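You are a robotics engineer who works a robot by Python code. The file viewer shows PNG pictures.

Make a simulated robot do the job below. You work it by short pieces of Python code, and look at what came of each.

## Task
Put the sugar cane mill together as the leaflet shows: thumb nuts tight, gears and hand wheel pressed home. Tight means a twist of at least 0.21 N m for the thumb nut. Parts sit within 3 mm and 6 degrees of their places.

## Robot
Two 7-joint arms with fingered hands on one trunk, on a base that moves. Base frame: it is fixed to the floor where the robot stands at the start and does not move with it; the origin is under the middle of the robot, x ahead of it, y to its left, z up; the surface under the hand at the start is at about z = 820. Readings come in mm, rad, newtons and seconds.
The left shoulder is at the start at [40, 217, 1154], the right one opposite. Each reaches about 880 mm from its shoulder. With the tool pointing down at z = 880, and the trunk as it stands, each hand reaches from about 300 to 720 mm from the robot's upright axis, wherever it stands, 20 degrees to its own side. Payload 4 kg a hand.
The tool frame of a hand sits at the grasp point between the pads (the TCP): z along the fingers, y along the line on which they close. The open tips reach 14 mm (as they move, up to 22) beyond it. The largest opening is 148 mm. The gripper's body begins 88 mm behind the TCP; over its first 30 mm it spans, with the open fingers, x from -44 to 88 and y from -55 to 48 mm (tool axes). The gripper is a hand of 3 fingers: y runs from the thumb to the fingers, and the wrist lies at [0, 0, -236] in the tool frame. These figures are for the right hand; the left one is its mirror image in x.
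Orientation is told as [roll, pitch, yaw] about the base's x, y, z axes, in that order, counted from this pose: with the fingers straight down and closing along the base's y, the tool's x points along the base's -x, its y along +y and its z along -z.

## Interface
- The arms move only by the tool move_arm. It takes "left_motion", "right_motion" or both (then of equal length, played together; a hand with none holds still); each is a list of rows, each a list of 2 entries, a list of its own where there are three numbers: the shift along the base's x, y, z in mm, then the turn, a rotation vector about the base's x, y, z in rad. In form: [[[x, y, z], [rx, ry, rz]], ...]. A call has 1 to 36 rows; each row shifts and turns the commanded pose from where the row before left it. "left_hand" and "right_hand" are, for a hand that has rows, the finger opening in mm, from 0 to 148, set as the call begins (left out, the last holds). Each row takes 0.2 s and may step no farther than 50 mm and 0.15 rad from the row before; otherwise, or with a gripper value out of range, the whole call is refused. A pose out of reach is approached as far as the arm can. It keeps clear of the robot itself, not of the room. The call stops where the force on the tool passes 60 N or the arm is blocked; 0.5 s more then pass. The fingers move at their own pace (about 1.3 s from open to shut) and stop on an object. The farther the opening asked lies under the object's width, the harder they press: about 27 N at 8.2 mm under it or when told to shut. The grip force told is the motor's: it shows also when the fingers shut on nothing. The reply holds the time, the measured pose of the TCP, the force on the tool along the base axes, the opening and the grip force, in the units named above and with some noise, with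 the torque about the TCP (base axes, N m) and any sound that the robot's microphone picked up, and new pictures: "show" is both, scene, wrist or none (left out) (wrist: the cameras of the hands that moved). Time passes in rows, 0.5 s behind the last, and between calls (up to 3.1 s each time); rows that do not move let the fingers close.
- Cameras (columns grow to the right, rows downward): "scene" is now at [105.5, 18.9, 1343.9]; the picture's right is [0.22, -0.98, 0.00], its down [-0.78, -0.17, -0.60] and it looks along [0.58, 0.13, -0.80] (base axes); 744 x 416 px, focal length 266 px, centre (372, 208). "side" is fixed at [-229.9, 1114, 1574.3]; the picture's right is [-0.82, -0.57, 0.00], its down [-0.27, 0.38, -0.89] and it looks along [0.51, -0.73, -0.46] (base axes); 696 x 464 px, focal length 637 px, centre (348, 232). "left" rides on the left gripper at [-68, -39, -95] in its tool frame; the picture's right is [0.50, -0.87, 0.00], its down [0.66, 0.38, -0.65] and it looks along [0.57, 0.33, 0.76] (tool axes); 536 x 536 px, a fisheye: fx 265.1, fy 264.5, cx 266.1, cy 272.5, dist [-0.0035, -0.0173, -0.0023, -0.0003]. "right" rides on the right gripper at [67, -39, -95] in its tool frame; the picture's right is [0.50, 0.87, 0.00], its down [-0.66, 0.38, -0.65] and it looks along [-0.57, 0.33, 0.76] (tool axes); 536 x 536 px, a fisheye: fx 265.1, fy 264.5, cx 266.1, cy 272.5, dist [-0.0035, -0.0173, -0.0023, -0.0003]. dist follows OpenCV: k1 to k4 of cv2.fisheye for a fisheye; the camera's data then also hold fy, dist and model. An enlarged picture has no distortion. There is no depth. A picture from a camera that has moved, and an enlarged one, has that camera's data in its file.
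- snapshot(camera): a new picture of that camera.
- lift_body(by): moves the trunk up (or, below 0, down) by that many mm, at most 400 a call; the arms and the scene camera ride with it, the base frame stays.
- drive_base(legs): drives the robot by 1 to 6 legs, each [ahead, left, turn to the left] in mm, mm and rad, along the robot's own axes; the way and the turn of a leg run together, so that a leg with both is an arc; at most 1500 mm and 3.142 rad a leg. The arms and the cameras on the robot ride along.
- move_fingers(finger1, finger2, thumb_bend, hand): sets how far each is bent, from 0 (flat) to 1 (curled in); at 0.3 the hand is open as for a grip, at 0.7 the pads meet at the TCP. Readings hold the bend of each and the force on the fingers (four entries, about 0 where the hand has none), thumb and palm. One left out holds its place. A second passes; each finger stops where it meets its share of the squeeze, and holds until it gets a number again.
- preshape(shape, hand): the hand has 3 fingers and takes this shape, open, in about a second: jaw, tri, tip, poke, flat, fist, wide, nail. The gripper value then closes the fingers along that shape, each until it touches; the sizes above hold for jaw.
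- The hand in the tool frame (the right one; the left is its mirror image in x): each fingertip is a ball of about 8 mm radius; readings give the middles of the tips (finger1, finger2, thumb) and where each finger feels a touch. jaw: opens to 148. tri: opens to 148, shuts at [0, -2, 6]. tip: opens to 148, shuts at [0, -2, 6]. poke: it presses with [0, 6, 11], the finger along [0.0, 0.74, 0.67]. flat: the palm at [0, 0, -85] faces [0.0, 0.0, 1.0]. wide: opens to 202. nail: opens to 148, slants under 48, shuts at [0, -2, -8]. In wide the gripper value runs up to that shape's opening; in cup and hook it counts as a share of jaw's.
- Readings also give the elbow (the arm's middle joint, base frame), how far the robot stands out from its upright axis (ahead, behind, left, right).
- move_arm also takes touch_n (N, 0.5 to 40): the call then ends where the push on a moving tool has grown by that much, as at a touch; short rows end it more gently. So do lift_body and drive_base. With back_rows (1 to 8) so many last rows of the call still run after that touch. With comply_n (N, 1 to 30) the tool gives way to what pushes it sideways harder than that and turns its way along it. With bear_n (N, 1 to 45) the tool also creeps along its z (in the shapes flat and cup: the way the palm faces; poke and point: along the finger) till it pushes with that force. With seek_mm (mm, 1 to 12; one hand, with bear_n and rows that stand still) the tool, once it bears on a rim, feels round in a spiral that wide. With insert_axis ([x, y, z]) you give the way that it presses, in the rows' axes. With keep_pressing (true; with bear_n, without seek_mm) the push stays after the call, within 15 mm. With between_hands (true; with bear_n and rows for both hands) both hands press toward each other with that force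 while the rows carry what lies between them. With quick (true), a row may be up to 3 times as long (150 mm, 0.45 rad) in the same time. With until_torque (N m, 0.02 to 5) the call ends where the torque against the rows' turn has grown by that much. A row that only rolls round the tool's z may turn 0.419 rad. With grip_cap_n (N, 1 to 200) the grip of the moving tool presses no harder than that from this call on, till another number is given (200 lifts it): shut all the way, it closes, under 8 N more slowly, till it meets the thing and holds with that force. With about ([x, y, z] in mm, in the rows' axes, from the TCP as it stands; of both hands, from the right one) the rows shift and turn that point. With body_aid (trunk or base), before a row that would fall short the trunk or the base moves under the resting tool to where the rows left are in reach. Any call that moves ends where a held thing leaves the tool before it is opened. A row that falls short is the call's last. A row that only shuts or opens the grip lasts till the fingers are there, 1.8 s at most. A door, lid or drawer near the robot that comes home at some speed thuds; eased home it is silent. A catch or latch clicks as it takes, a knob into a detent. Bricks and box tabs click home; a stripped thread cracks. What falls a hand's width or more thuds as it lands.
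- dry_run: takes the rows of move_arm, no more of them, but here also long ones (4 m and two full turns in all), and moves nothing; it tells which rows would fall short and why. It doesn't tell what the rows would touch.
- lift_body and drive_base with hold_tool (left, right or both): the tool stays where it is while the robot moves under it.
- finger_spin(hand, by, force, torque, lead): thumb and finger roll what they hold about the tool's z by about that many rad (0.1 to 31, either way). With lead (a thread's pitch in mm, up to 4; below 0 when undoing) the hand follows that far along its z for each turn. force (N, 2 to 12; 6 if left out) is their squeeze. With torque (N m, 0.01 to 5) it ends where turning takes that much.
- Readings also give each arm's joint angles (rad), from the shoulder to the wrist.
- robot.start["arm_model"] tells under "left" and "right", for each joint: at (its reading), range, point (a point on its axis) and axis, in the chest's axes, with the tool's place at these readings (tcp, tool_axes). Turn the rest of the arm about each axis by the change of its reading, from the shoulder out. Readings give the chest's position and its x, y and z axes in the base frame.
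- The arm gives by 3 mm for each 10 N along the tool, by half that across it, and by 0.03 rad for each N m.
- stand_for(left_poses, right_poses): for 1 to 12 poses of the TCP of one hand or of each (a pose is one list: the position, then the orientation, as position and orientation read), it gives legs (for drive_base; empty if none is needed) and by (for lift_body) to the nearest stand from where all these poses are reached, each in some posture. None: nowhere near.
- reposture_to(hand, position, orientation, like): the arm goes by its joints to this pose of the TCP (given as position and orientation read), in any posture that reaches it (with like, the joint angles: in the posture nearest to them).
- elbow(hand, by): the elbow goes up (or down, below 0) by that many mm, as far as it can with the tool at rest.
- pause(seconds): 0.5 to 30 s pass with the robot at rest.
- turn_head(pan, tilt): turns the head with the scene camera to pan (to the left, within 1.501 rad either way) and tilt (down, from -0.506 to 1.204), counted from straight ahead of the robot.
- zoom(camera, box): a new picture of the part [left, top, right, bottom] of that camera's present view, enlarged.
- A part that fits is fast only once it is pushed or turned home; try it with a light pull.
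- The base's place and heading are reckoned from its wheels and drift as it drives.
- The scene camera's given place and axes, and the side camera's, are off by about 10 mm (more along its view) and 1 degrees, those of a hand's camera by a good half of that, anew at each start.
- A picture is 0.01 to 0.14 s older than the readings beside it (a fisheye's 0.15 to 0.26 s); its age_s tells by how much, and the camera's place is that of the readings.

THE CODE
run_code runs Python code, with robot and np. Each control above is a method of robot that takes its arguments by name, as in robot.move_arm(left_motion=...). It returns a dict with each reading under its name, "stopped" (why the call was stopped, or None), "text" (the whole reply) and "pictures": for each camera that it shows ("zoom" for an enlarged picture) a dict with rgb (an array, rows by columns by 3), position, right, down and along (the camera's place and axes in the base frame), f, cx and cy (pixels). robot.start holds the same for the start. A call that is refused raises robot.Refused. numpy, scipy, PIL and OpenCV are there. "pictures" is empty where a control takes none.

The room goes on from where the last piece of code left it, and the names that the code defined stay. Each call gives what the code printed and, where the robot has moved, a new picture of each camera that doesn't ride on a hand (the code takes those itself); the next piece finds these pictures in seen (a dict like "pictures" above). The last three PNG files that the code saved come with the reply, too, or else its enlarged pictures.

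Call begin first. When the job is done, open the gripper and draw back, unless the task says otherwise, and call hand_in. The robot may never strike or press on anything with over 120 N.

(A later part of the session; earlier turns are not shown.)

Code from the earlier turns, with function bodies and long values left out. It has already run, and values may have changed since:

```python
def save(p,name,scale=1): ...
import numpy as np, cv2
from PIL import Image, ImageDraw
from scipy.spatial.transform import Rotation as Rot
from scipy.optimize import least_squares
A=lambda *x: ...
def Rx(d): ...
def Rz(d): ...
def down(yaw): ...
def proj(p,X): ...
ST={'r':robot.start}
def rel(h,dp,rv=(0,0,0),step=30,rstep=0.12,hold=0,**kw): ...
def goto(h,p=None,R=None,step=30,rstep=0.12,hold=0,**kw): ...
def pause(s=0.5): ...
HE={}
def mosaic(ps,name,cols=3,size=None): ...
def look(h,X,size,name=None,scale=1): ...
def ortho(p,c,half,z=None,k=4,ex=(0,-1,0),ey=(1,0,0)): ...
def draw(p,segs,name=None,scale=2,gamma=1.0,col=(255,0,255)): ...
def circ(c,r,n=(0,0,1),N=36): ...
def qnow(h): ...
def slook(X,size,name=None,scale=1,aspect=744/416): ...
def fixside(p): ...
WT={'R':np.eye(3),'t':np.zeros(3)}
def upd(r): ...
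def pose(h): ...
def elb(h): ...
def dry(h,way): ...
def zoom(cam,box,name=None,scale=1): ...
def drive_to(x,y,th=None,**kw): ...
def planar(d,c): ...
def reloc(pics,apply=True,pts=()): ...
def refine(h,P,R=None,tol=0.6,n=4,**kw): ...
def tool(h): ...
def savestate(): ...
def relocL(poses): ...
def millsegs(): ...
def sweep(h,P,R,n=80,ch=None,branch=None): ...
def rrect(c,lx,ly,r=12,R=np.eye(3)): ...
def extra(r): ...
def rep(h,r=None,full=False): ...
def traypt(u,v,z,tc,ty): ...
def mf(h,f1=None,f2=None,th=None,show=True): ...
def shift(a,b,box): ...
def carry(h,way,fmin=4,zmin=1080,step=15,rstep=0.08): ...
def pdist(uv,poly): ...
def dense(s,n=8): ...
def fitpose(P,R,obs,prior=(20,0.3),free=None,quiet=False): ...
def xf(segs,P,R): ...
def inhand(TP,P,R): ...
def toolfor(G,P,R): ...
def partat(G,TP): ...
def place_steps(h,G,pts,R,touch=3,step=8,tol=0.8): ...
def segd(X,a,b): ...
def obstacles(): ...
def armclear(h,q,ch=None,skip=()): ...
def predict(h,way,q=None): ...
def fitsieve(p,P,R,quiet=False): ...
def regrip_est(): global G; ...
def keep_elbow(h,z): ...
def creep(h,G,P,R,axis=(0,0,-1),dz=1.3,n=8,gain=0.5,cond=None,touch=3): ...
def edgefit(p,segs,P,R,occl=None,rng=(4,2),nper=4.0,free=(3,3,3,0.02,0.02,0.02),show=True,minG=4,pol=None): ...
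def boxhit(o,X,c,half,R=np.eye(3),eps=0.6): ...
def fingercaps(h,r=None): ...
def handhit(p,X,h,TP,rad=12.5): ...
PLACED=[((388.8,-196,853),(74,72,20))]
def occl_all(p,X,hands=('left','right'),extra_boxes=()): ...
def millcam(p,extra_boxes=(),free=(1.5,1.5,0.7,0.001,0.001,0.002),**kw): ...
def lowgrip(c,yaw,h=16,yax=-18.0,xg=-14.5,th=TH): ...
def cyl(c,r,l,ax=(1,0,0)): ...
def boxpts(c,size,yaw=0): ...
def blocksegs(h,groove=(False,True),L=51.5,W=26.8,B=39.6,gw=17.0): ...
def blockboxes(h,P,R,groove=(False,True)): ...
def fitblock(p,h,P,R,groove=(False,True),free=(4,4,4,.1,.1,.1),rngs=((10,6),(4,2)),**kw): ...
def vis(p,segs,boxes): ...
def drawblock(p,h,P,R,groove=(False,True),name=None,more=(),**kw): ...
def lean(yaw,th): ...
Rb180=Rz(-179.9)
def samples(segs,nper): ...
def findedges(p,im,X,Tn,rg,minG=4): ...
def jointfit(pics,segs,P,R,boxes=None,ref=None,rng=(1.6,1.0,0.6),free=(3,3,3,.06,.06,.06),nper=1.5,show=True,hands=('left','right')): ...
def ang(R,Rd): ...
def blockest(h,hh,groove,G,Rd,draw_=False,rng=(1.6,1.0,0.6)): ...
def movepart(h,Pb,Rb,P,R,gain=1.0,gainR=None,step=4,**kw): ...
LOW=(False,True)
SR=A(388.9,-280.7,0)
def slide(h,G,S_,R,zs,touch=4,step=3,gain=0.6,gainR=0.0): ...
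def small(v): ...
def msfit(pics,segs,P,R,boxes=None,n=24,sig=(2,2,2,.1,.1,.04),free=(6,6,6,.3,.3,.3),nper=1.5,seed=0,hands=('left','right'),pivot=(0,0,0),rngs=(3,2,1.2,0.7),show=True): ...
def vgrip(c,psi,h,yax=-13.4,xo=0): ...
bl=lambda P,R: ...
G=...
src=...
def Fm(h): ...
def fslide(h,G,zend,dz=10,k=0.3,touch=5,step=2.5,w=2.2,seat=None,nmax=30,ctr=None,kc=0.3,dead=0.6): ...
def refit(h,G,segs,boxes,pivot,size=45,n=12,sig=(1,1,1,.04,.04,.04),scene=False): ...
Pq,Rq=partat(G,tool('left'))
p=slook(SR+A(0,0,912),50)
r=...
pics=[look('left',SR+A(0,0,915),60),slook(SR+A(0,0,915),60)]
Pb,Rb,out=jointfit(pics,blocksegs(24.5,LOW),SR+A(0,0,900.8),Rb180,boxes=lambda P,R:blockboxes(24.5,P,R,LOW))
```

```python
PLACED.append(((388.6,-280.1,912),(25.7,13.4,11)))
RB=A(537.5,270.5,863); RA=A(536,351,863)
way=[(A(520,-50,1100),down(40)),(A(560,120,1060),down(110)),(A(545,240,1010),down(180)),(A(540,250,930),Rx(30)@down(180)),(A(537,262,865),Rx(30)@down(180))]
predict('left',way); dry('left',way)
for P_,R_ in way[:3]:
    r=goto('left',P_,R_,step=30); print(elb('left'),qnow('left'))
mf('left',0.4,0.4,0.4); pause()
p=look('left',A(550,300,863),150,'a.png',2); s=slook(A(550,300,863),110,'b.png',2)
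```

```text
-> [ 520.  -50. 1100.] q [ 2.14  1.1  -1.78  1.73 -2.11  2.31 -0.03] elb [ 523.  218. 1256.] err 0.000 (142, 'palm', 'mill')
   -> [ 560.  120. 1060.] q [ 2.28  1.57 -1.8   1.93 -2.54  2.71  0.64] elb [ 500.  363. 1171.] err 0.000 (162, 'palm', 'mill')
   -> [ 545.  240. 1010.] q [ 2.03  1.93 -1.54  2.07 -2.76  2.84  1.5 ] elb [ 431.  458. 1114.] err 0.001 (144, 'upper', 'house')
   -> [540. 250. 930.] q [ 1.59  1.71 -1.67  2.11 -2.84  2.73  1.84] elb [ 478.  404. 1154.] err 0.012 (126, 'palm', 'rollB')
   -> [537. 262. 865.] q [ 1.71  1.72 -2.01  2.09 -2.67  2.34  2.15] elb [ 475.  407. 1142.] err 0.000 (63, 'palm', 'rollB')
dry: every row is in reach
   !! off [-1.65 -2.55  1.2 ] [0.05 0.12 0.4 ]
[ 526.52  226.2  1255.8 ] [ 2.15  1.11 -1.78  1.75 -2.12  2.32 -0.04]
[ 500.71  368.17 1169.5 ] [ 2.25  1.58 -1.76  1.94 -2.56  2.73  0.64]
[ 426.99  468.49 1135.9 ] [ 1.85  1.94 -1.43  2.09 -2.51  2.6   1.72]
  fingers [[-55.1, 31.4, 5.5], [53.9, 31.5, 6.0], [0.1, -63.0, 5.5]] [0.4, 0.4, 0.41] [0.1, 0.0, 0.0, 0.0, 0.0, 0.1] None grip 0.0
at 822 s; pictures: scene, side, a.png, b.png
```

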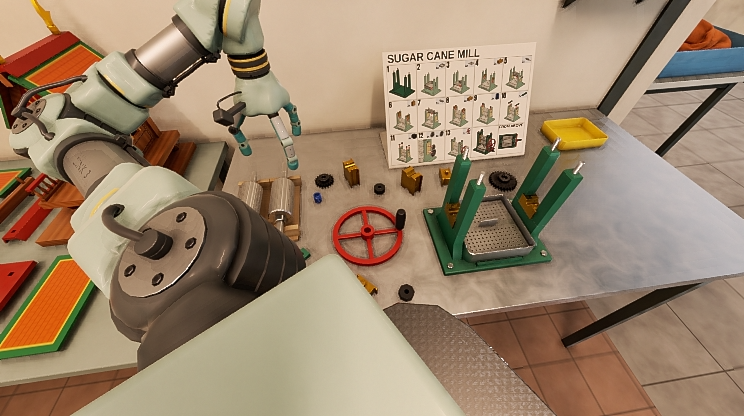

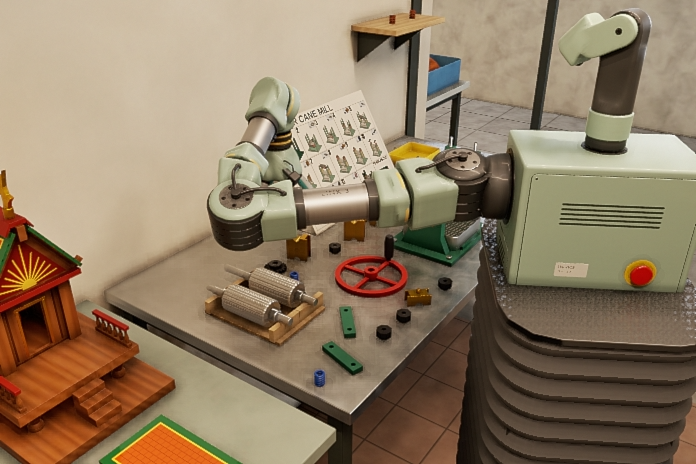

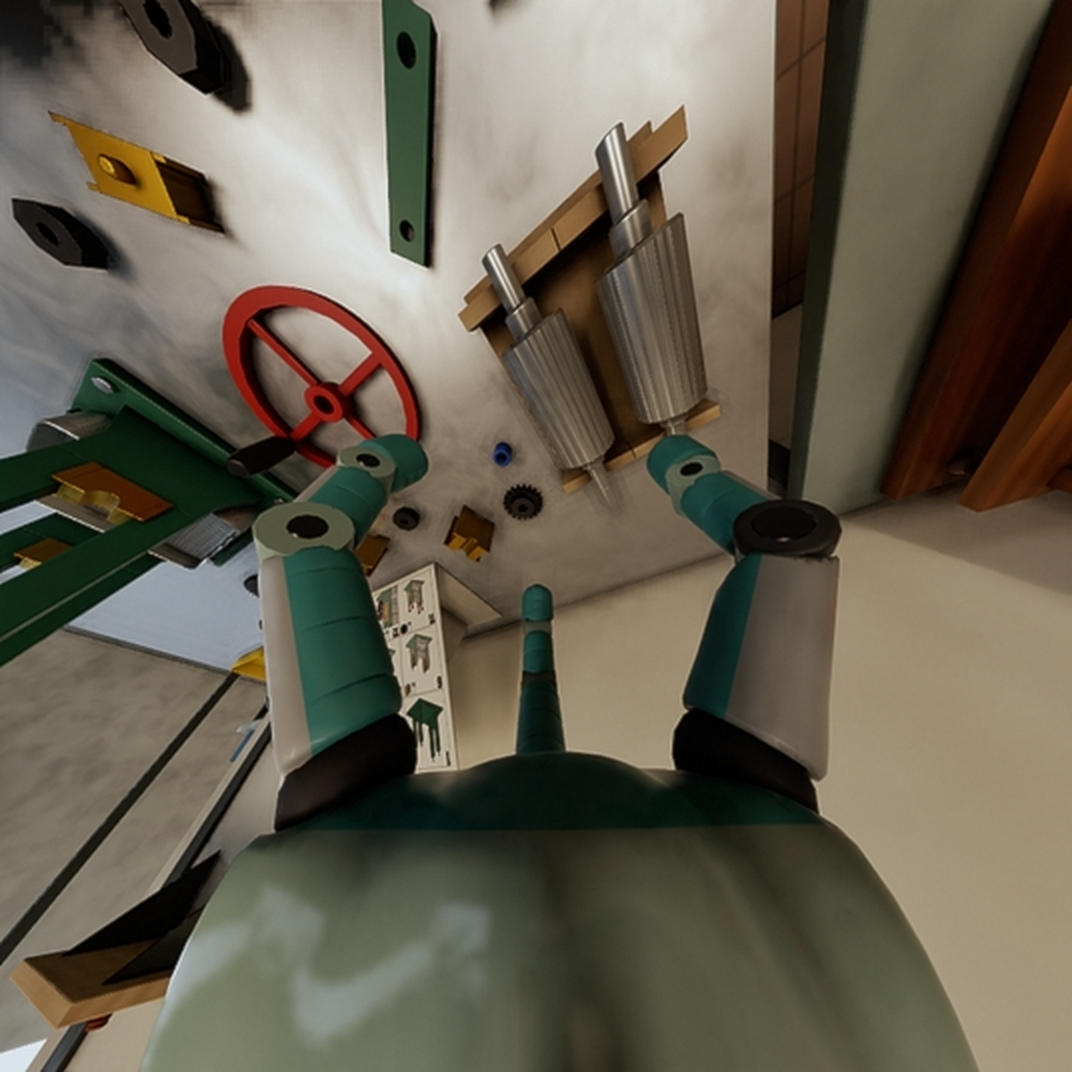

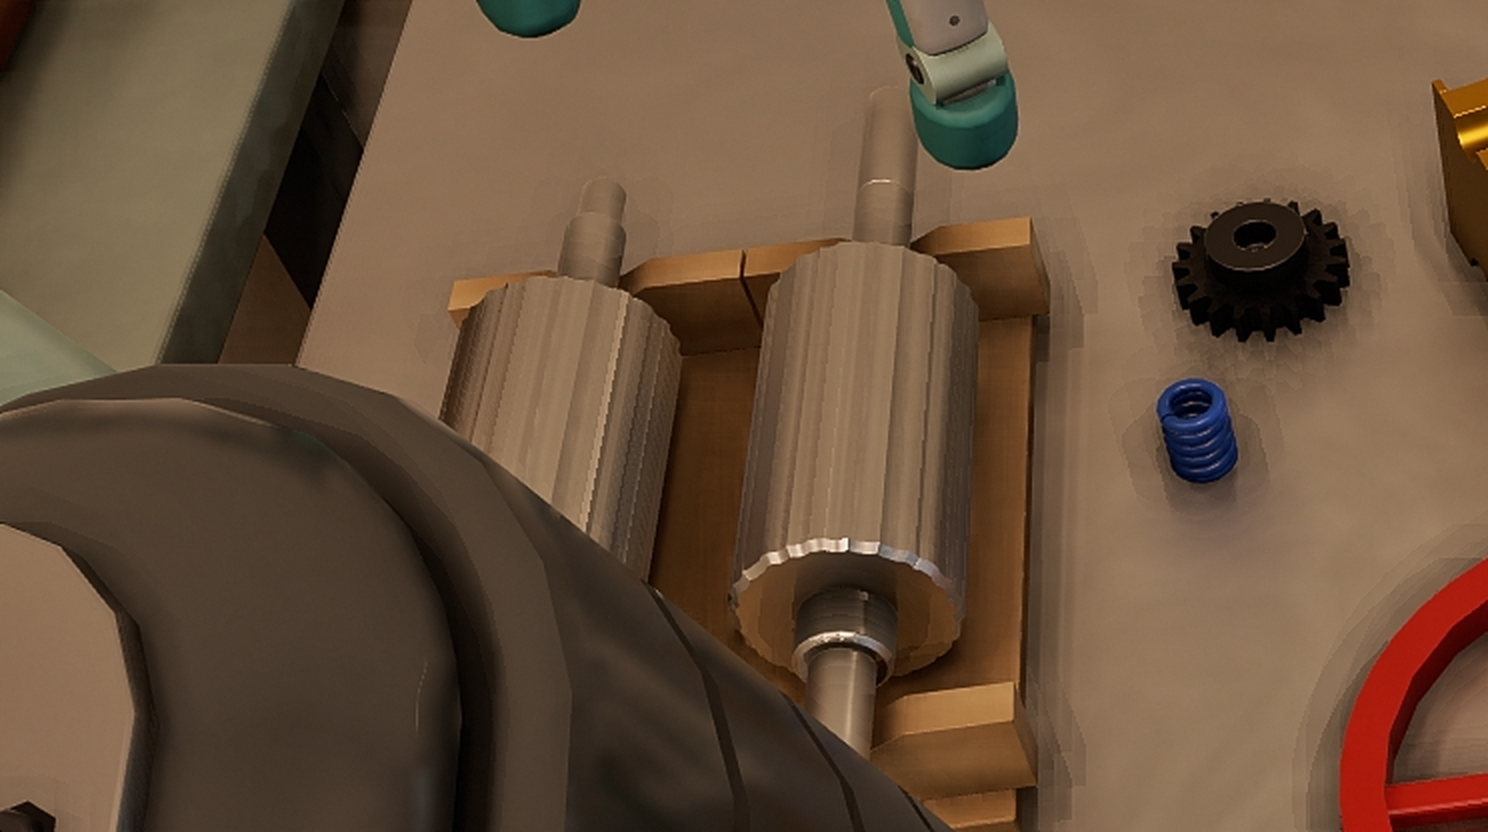

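```python
src='''
def cylhit(o,X,P,a,prof,eps=0.25):
    """is the way from o to each X blocked by the cylinders (s0,s1,r) on the axis P+s*a"""
    d=X-o; L=np.linalg.norm(d,axis=1); d=d/L[:,None]; w=A(o)-P; hit=np.zeros(len(X),bool)
    da=d@a; wa=w@a; dp=d-da[:,None]*a; wp=w-wa*a; aa=np.maximum((dp*dp).sum(1),1e-12); bb=dp@wp
    for s0,s1,r in prof:
        disc=bb*bb-aa*(wp@wp-(r-eps)**2); sq=np.sqrt(np.maximum(disc,0)); t0=(-bb-sq)/aa; t1=(-bb+sq)/aa
        dd=np.where(np.abs(da)<1e-9,1e-9,da); u0=(s0+eps-wa)/dd; u1=(s1-eps-wa)/dd
        lo=np.maximum(np.maximum(t0,np.minimum(u0,u1)),0); hi=np.minimum(np.minimum(t1,np.maximum(u0,u1)),L)
        hit|=(disc>0)&(lo<hi)
    return hit
CYLS={}
def frame_of(a):
    a=A(a)/np.linalg.norm(a); u=np.cross(a,(0,0,1) if abs(a[2])<0.9 else (1,0,0)); u/=np.linalg.norm(u); return np.c_[u,np.cross(a,u),a]
def revsamp(p,P,a,prof,rings=(),nper=1.5,hands=('left','right'),skip=None,world=True,sil=True):
    """visible edge samples of a round part (world points, tangents)"""
    a=A(a)/np.linalg.norm(a); o=A(p['position']); w=o-P; wp=w-(w@a)*a; D=np.linalg.norm(wp); e1=wp/max(D,1e-9); e2=np.cross(a,e1); segs=[]
    for s0,s1,r in prof:
        if D>r and sil:
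            c=r/D; s=np.sqrt(1-c*c)
            for k in(-1,1): q=P+r*(c*e1+k*s*e2); segs.append([q+s0*a,q+s1*a])
    rg=[(s,r) for s0,s1,r in prof for s in(s0,s1)]+list(rings)
    for s,r in rg: segs.append(circ(P+s*a,r,a,N=max(16,int(2*np.pi*r/nper/1.05))))
    X,Tn=samples(segs,nper); v=~cylhit(o,X,P,a,prof)
    if world: v&=~occl_all(p,X,hands=hands)
    else:
        for h in hands: v&=~handhit(p,X,h,pose(h))
    for k,(P2,a2,pr2) in CYLS.items():
        if k!=skip: v&=~cylhit(o,X,A(P2),A(a2),pr2)
    return X[v],Tn[v]
def revfit(pics,P,a,prof,rings=(),n=8,sig=(1,1,1,.02,.02,.02),free=(5,5,5,.1,.1,.1),rngs=(3,2,1.2,0.7),skip=None,seed=0,nper=1.5,world=True,ref=False,show=True,sil=True):
    P=A(P); a=A(a)/np.linalg.norm(a); rs=np.random.RandomState(seed)
    ims=[cv2.GaussianBlur(np.asarray(p['rgb']).astype(np.float32),(0,0),0.8) for p in pics]
    ks=[np.linalg.norm(P-p['position'])/p['f']*max(0.3,((P-p['position'])@p['along']/np.linalg.norm(P-p['position'])))**1.5 for p in pics]
    part=lambda x:(P+x[:3],Rot.from_rotvec(x[3:6]).as_matrix())
    def run(x,rngs):
        for rg in rngs:
            Pp,Rp=part(x); M=[]
            for p,im,k in zip(pics,ims,ks):
                X,Tn=revsamp(p,Pp,Rp@a,prof,rings,nper,skip=skip,world=world,sil=sil)
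                if len(X)==0: continue
                u,tg,nn=findedges(p,im,X,Tn,max(2,rg/k))
                if u.sum(): M.append((p,(X[u]-Pp)@Rp,tg[u],nn[u],k))
            def f(x):
                Pp,Rp=part(x); return np.concatenate([((proj(p,Xs@Rp.T+Pp)-tg)*nn).sum(1)*k/(0.25*rg) for p,Xs,tg,nn,k in M]+[x/A(free),[x[3:]@a*1000]])
            x=least_squares(f,x,loss='cauchy',x_scale=[1,1,1,.01,.01,.01],max_nfev=8).x
        Pp,Rp=part(x); sc=0; tot=0
        for p,im,k in zip(pics,ims,ks):
            X,Tn=revsamp(p,Pp,Rp@a,prof,rings,nper,skip=skip,world=world,sil=sil)
            if len(X)==0: continue
            u,tg,nn=findedges(p,im,X,Tn,max(2,0.7/k),minG=6)
            sc+=(u*np.exp(-0.5*(((proj(p,X)-tg)*nn).sum(1)/max(0.9,0.25/k))**2)).sum(); tot+=len(X)
        return float(sc/max(tot,1)),x
    res=[run(np.zeros(6) if i==0 else rs.randn(6)*A(sig),rngs) for i in range(n)]
    res.sort(key=lambda t:-t[0]); x=res[0][1]; Pp,Rp=part(x)
    if show: print('  revfit',[round(s,2) for s,_ in res[:4]],'P',Pp,'a',(Rp@a).round(4).tolist(),'d',x[:3],np.degrees(x[3:]))
    return Pp,Rp@a
def revdraw(p,P,a,prof,rings=(),name=None,scale=1.5,gamma=0.8,skip=None,world=True,more=()):
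    X,Tn=revsamp(p,A(P),a,prof,rings,1.5,skip=skip,world=world)
    return draw(p,[[x-0.45*t,x+0.45*t] for x,t in zip(X,Tn)]+list(more),name,scale,gamma)
PROFB=[(-104.5,-70.5,8),(-70.5,-56.5,12),(-56.5,56.5,28),(56.5,70.5,12),(70.5,145.5,8)]
PROFA=[(-104.5,-70.5,8),(-70.5,-56.5,12),(-56.5,56.5,28),(56.5,70.5,12),(70.5,101,8),(101,119,6)]
'''
open('lib13.py','w').write(src); exec(src)
r=upd(robot.lift_body(by=120,hold_tool='left')); extra(r); print(r['stopped'],r['chest position'],elb('left'),qnow('left'))
goto('left',A(545,255,960),Rx(12)@down(180)); pause(); print(elb('left'),qnow('left'))
pics=[look('left',RB,105),slook(RB+A(15,0,0),85)]
CYLS['A']=(RA,(1,0,0),PROFA)
PB,aB=revfit(pics,RB,(1,0,0),PROFB)
revdraw(pics[0],PB,aB,PROFB,name='a.png',scale=2.2); revdraw(pics[1],PB,aB,PROFB,name='b.png',scale=2);
```

```text
None [-32.3, 131.3, 1274.8] [ 403.4   477.88 1202.7 ] [ 2.06  2.05 -1.92  2.13 -2.48  2.19  1.95]
   !! off [-0.15 -1.18 -2.8 ] [-0.26 -0.06  0.19]
[ 431.54  462.04 1230.3 ] [ 1.9   1.93 -2.08  2.09 -2.52  2.04  2.14]
  revfit [0.52, 0.51, 0.5, 0.5] P [539.23 269.01 859.27] a [0.9996, 0.0151, 0.0226] d [ 1.73 -1.49 -3.73] [ 1.48 -1.28  0.88]
at 826 s; pictures: scene, side, a.png, b.png
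```

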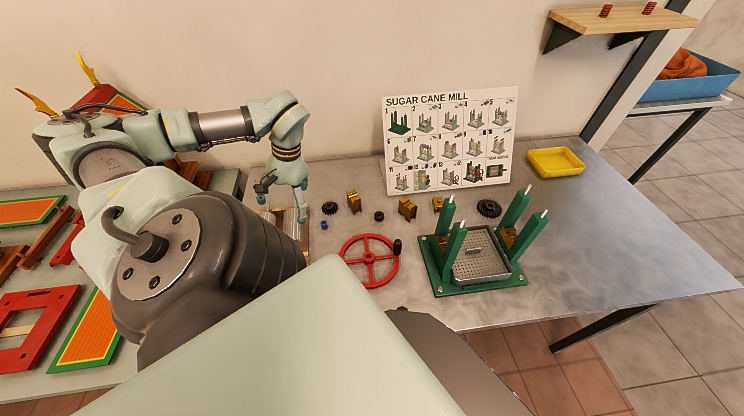

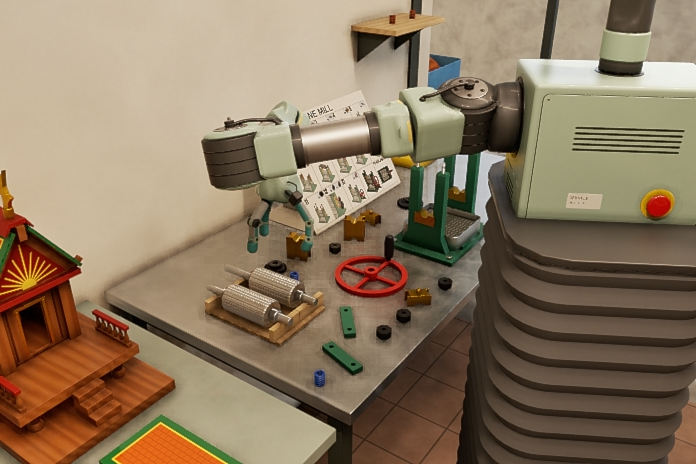

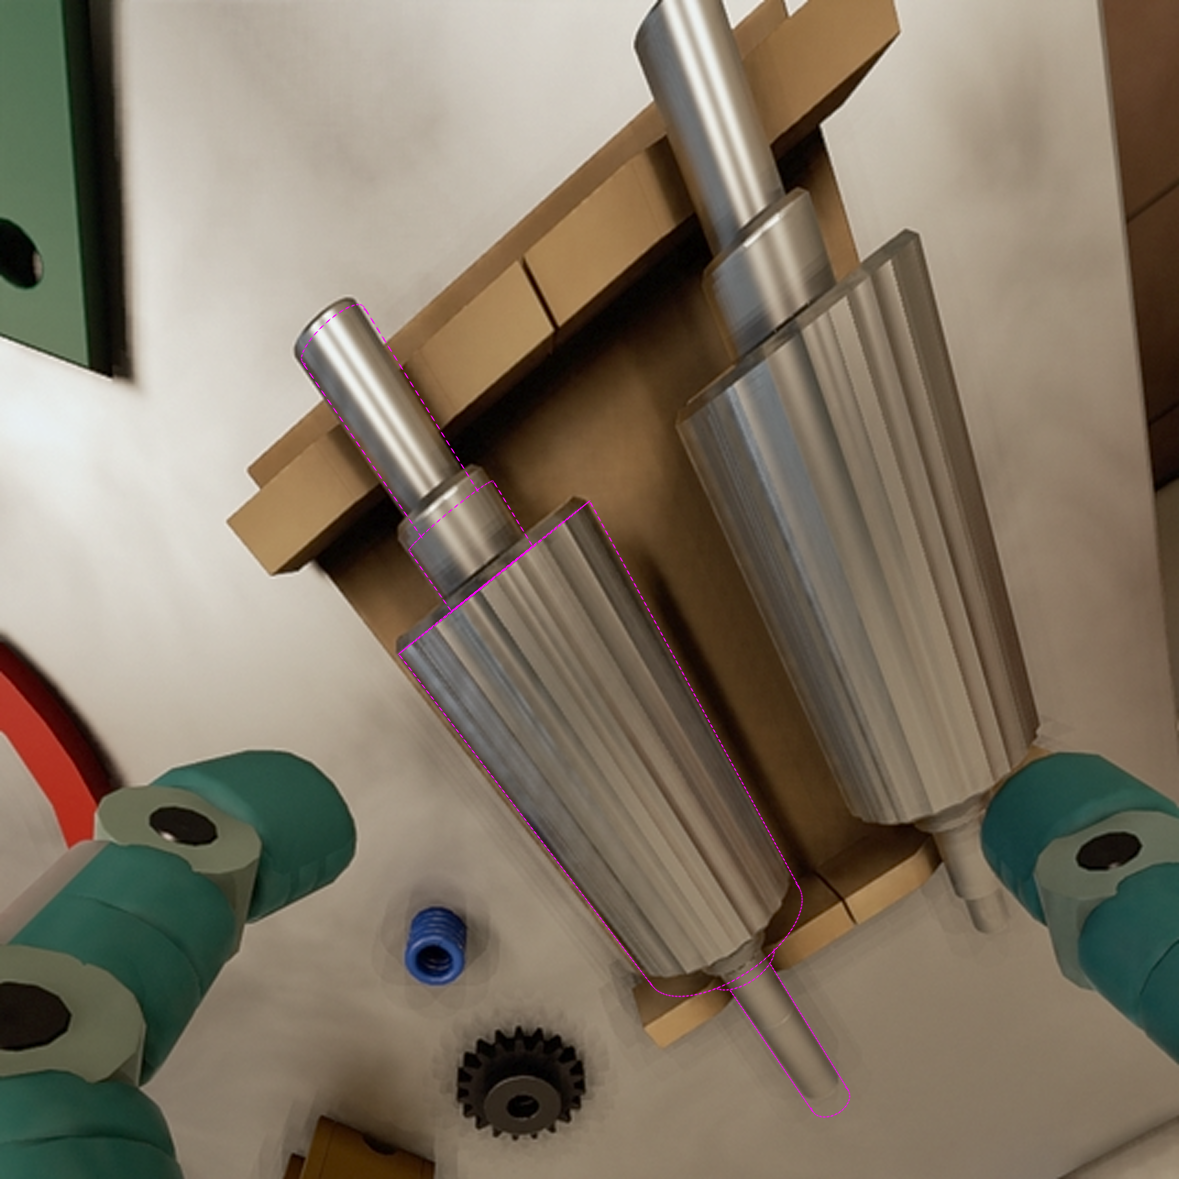

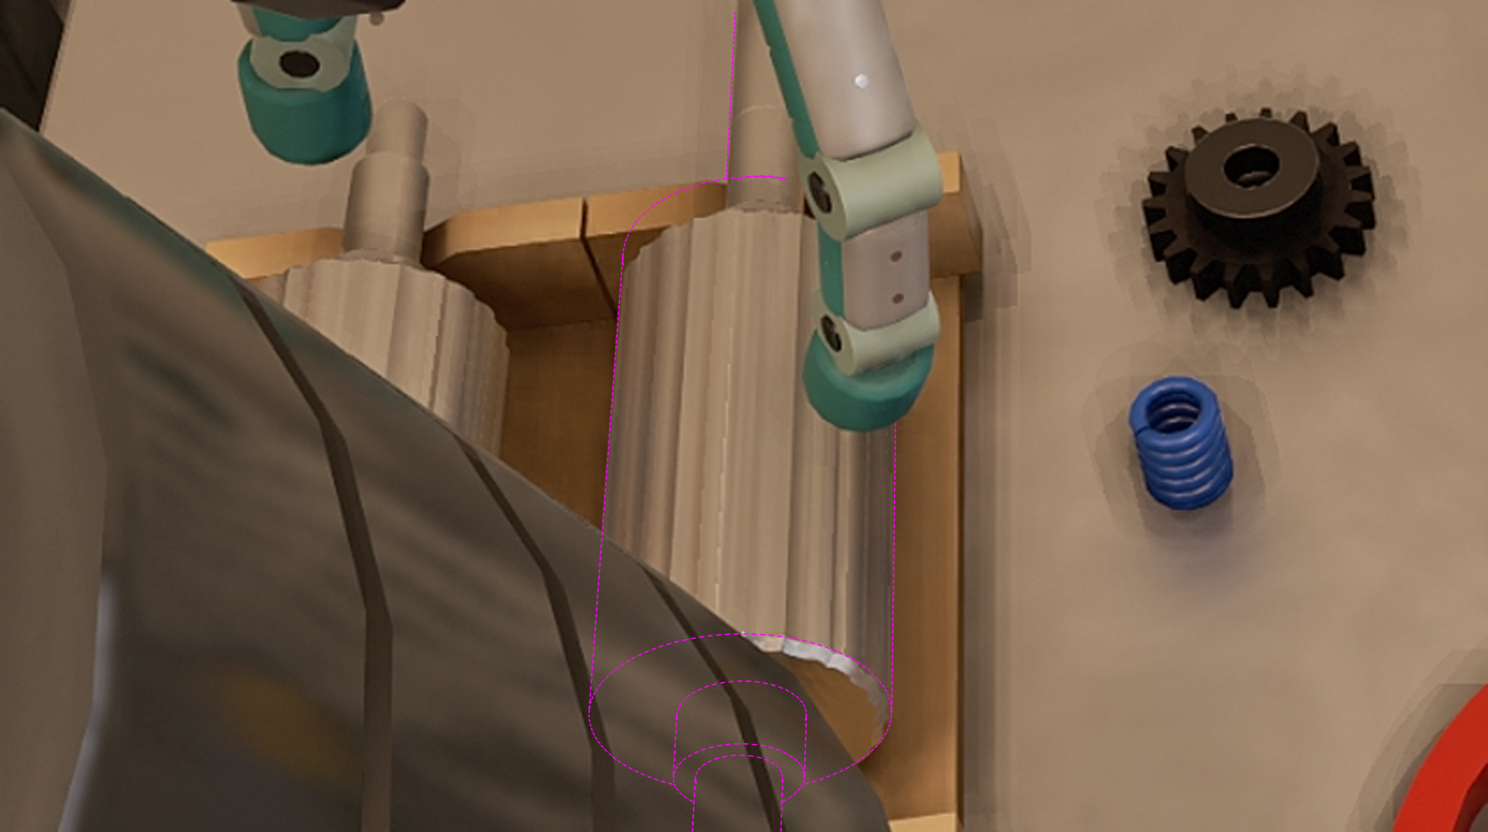

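```python
def campose(h,C,R): return A(C)-R@HE[h][0]
R_=Rx(-15)@down(120)
RV=[]
for C in[(545,272,1040),(470,272,1030),(620,272,1030),(545,352,1040)]:
    goto('left',campose('left',C,R_),R_,step=20); pause(0.7)
    if C[0]==545: RV.append(look('left',A(550,C[1],863),135))
    else: RV.append(look('left',A(C[0]+(10 if C[0]>545 else 0),C[1],863),65))
    print(RV[-1]['position'],pose('left')[0],elb('left'))
ims=[ortho(p,A(555,y,863),(140,36),k=5,ex=(1,0,0),ey=(0,1,0)) for p,y in zip(RV,(270,270,270,351))]
im=np.vstack(ims)
for x in range(420,700,10):
    u=int((x-415)*5)
    for j in range(4): cv2.line(im,(u,j*360),(u,j*360+(14 if x%50 else 30)),(255,0,255),1)
    if x%50==0: cv2.putText(im,str(x),(u+3,40),0,0.5,(255,0,255),1)
Image.fromarray(im).save('a.png')
```

```text
[ 544.65  270.15 1039.26] [545.94 170.08 968.3 ] [ 409.63  474.33 1213.9 ]
[ 470.87  273.15 1029.7 ] [472.51 173.3  960.2 ] [ 378.21  497.65 1202.1 ]
[ 617.13  271.16 1030.47] [619.13 171.45 960.5 ] [ 441.79  446.03 1226.6 ]
[ 547.16  352.43 1043.35] [548.08 253.1  972.8 ] [ 356.93  517.15 1214.6 ]
at 837 s; pictures: scene, side, a.png
```

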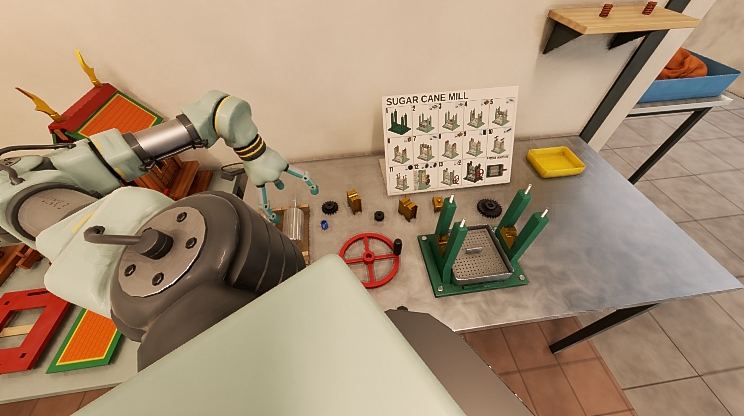

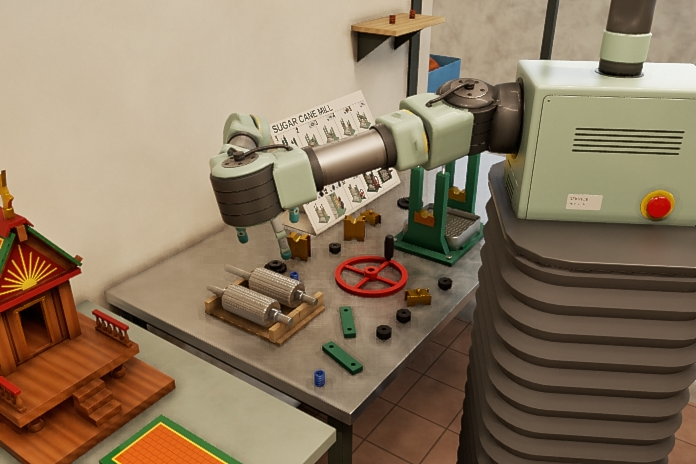

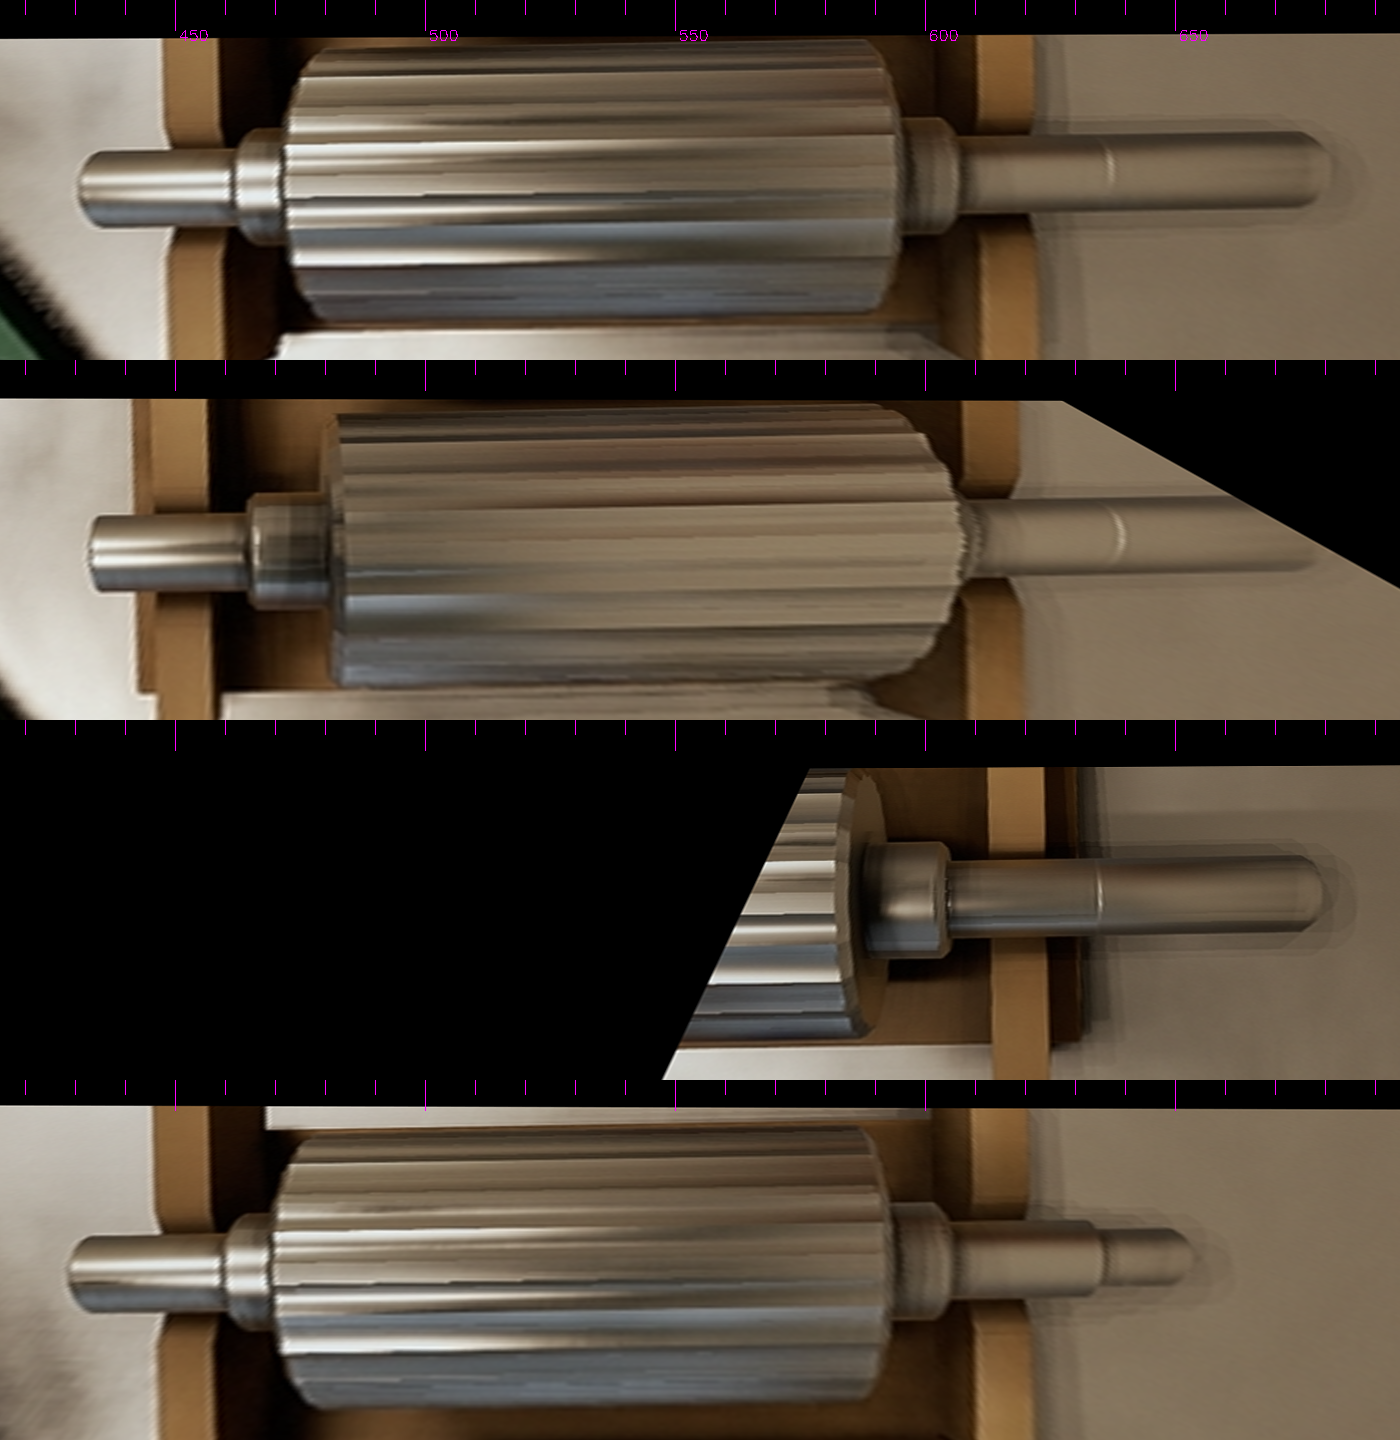

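```python
PROFB=[(-100.5,-70.3,7.75),(-69.6,-55,12),(-53.7,53.7,27.8),(55,69.6,12),(70.3,142.8,7.75)]
PROFA=[(-100.5,-70.3,7.75),(-69.6,-55,12),(-53.7,53.7,27.8),(55,69.6,12),(70.3,100.3,7.75),(100.3,119,5.9)]
a0=Rz(0.93)@A(1,0,0)
CYLS['A']=(A(532.6,349.9,860.5),a0,PROFA)
for p in RV: p['hand']='left'
_hh=handhit
handhit=lambda p,X,h,TP,rad=12.5:_hh(p,X,h,p['tool'] if p.get('hand')==h else TP,rad)
PB,aB=revfit(RV[:3],A(534.5,269.85,860.5),a0,PROFB,rngs=(1.5,1,0.7),sig=(.7,.7,.7,.005,.005,.005))
CYLS['B']=(PB,aB,PROFB)
PA,aA=revfit(RV[3:],A(532.6,349.9,PB[2]),a0,PROFA,rngs=(1.5,1,0.7),sig=(.7,.7,.1,.001,.001,.005),free=(3,3,0.2,.002,.002,.02),skip='A')
CYLS['A']=(PA,aA,PROFA)
mosaic([revdraw(p,PB,aB,PROFB,scale=1.38,skip='B') for p in RV[:3]]+[revdraw(RV[3],PA,aA,PROFA,scale=1.38,skip='A')],'a.png',2)
```

```text
revfit [0.51, 0.51, 0.51, 0.5] P [534.98 268.78 859.31] a [0.9995, 0.0195, -0.0265] d [ 0.48 -1.07 -1.19] [-0.03  1.52  0.19]
  revfit [0.81, 0.81, 0.8, 0.8] P [533.35 349.6  858.71] a [0.9998, 0.0167, -0.0066] d [ 0.75 -0.3  -0.6 ] [-0.01  0.38  0.02]
at 837 s; pictures: a.png
```

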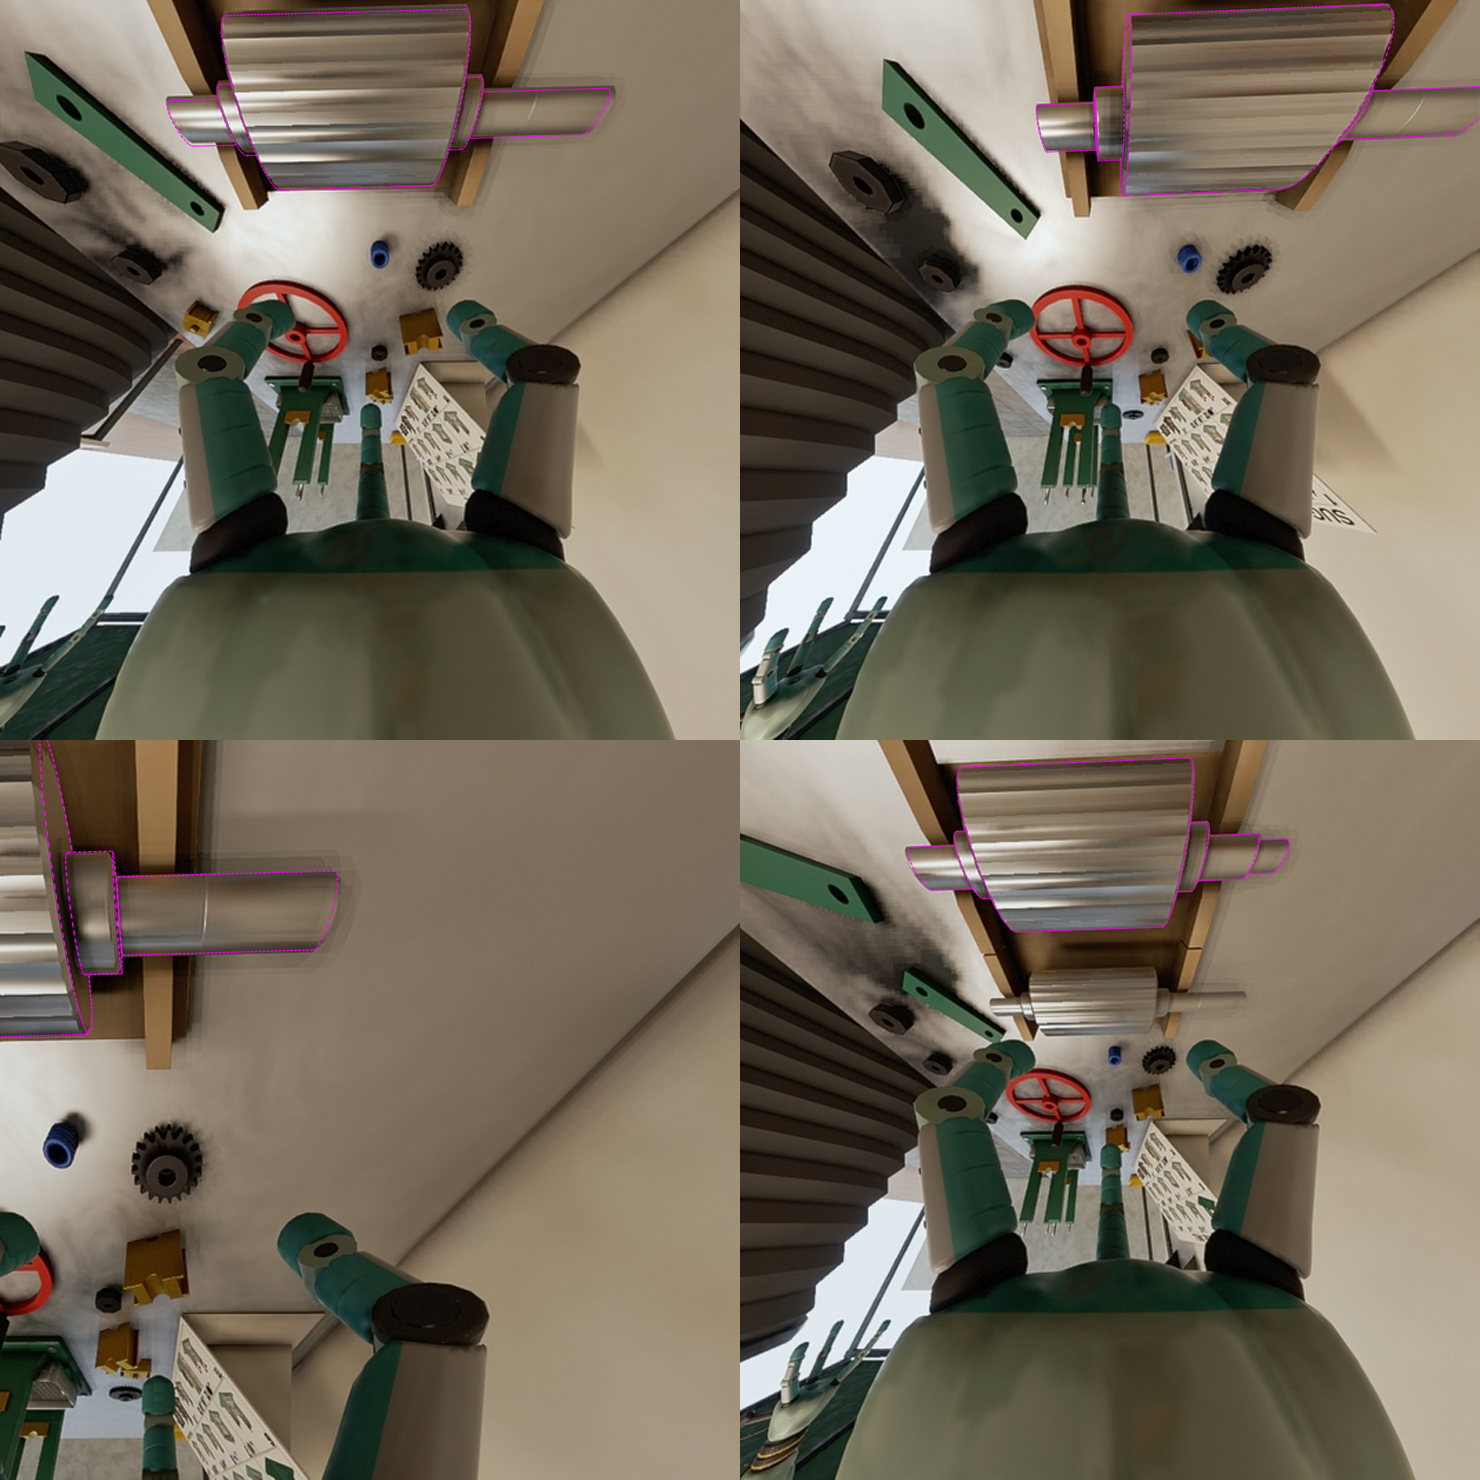

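```python
PB=A(534.7,269.3,859.5); aB=Rz(0.95)@A(1,0,0); PA=A(533.2,349.7,859.5); aA=aB.copy()
CYLS['B']=(PB,aB,PROFB); CYLS['A']=(PA,aA,PROFA)
bend=lambda r: float(np.interp(r,[7,12,19,26,33,44,47.7,50.5,54.5,63,82],[.70,.68,.64,.6,.565,.5,.49,.475,.45,.405,.3]))
Rg=Rz(0.95)@Rx(18)@down(180)
def rollgrip(Pc,R,yc,zc,xo=0): return A(Pc)-R@A(xo,yc,zc)
mf('left',bend(48),bend(48),bend(56))
Pg=rollgrip(PB+2*aB,Rg,-16,4)
goto('left',Pg-Rg[:,2]*90,Rg,step=20); print(elb('left'),qnow('left'))
goto('left',Pg-Rg[:,2]*35,Rg,step=15); refine('left',Pg-Rg[:,2]*33,Rg,n=3)
p=look('left',PB,100); P2,a2=revfit([p],PB,aB,PROFB,skip='B',n=4,rngs=(1.5,1,0.7),sig=(.7,.7,.7,.005,.005,.005),free=(2,2,2,.003,.003,.01))
r=goto('left',Pg,Rg,step=4,touch_n=3); pause(); rep('left',full=True)
print('axis in tool',inhand(tool('left'),PB,np.eye(3))[0])
p=look('left',PB,90); revdraw(p,PB,aB,PROFB,name='a.png',scale=2,skip='B')
s=fixside(zoom('side',(195,215,345,345))); save(s,'b.png',1.5)
```

```text
fingers [[-42.8, 24.1, 5.4], [43.1, 24.6, 6.4], [0.4, -56.1, 6.0]] [0.48, 0.48, 0.42] [0.0, 0.1, 0.1, 0.0, 0.0, 0.1] None grip 0.1
   !! off [-1.93  2.85  2.76] [-0.28 -0.01 -0.19]
[ 474.94  409.03 1259.5 ] [ 1.8   1.72 -2.18  2.06 -2.44  1.92  2.42]
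   refine 2 [ 1.3  -1.31 -0.02] [-0.22 -0.28 -0.11]
  revfit [0.78, 0.78, 0.78, 0.76] P [534.08 269.66 859.49] a [0.9996, 0.0207, -0.0212] d [-0.62  0.36 -0.01] [-0.02  1.21  0.24]
left pos [537.5 253.3 858.2] z [-0.003, 0.306, -0.952] x [1.   0.01 0.  ] F [-0.03, -0.07, -0.26] T [-0.03, 0.01, 0.01] gap 76.4 grip 0.0 stop: None
   tips [[-42.8, 24.1, 5.4], [43.1, 24.6, 6.4], [0.4, -56.1, 6.0]] ff [0.0, 0.0, 0.1, 0.0] bend [0.48, 0.48, 0.42] touch None 
   q [1.628, 1.649, -2.346, 1.957, -2.342, 1.452, 2.649] elb [ 488.  396. 1260.]
axis in tool [ -2.53 -16.04   3.79]
at 848 s; pictures: scene, side, a.png, b.png
```

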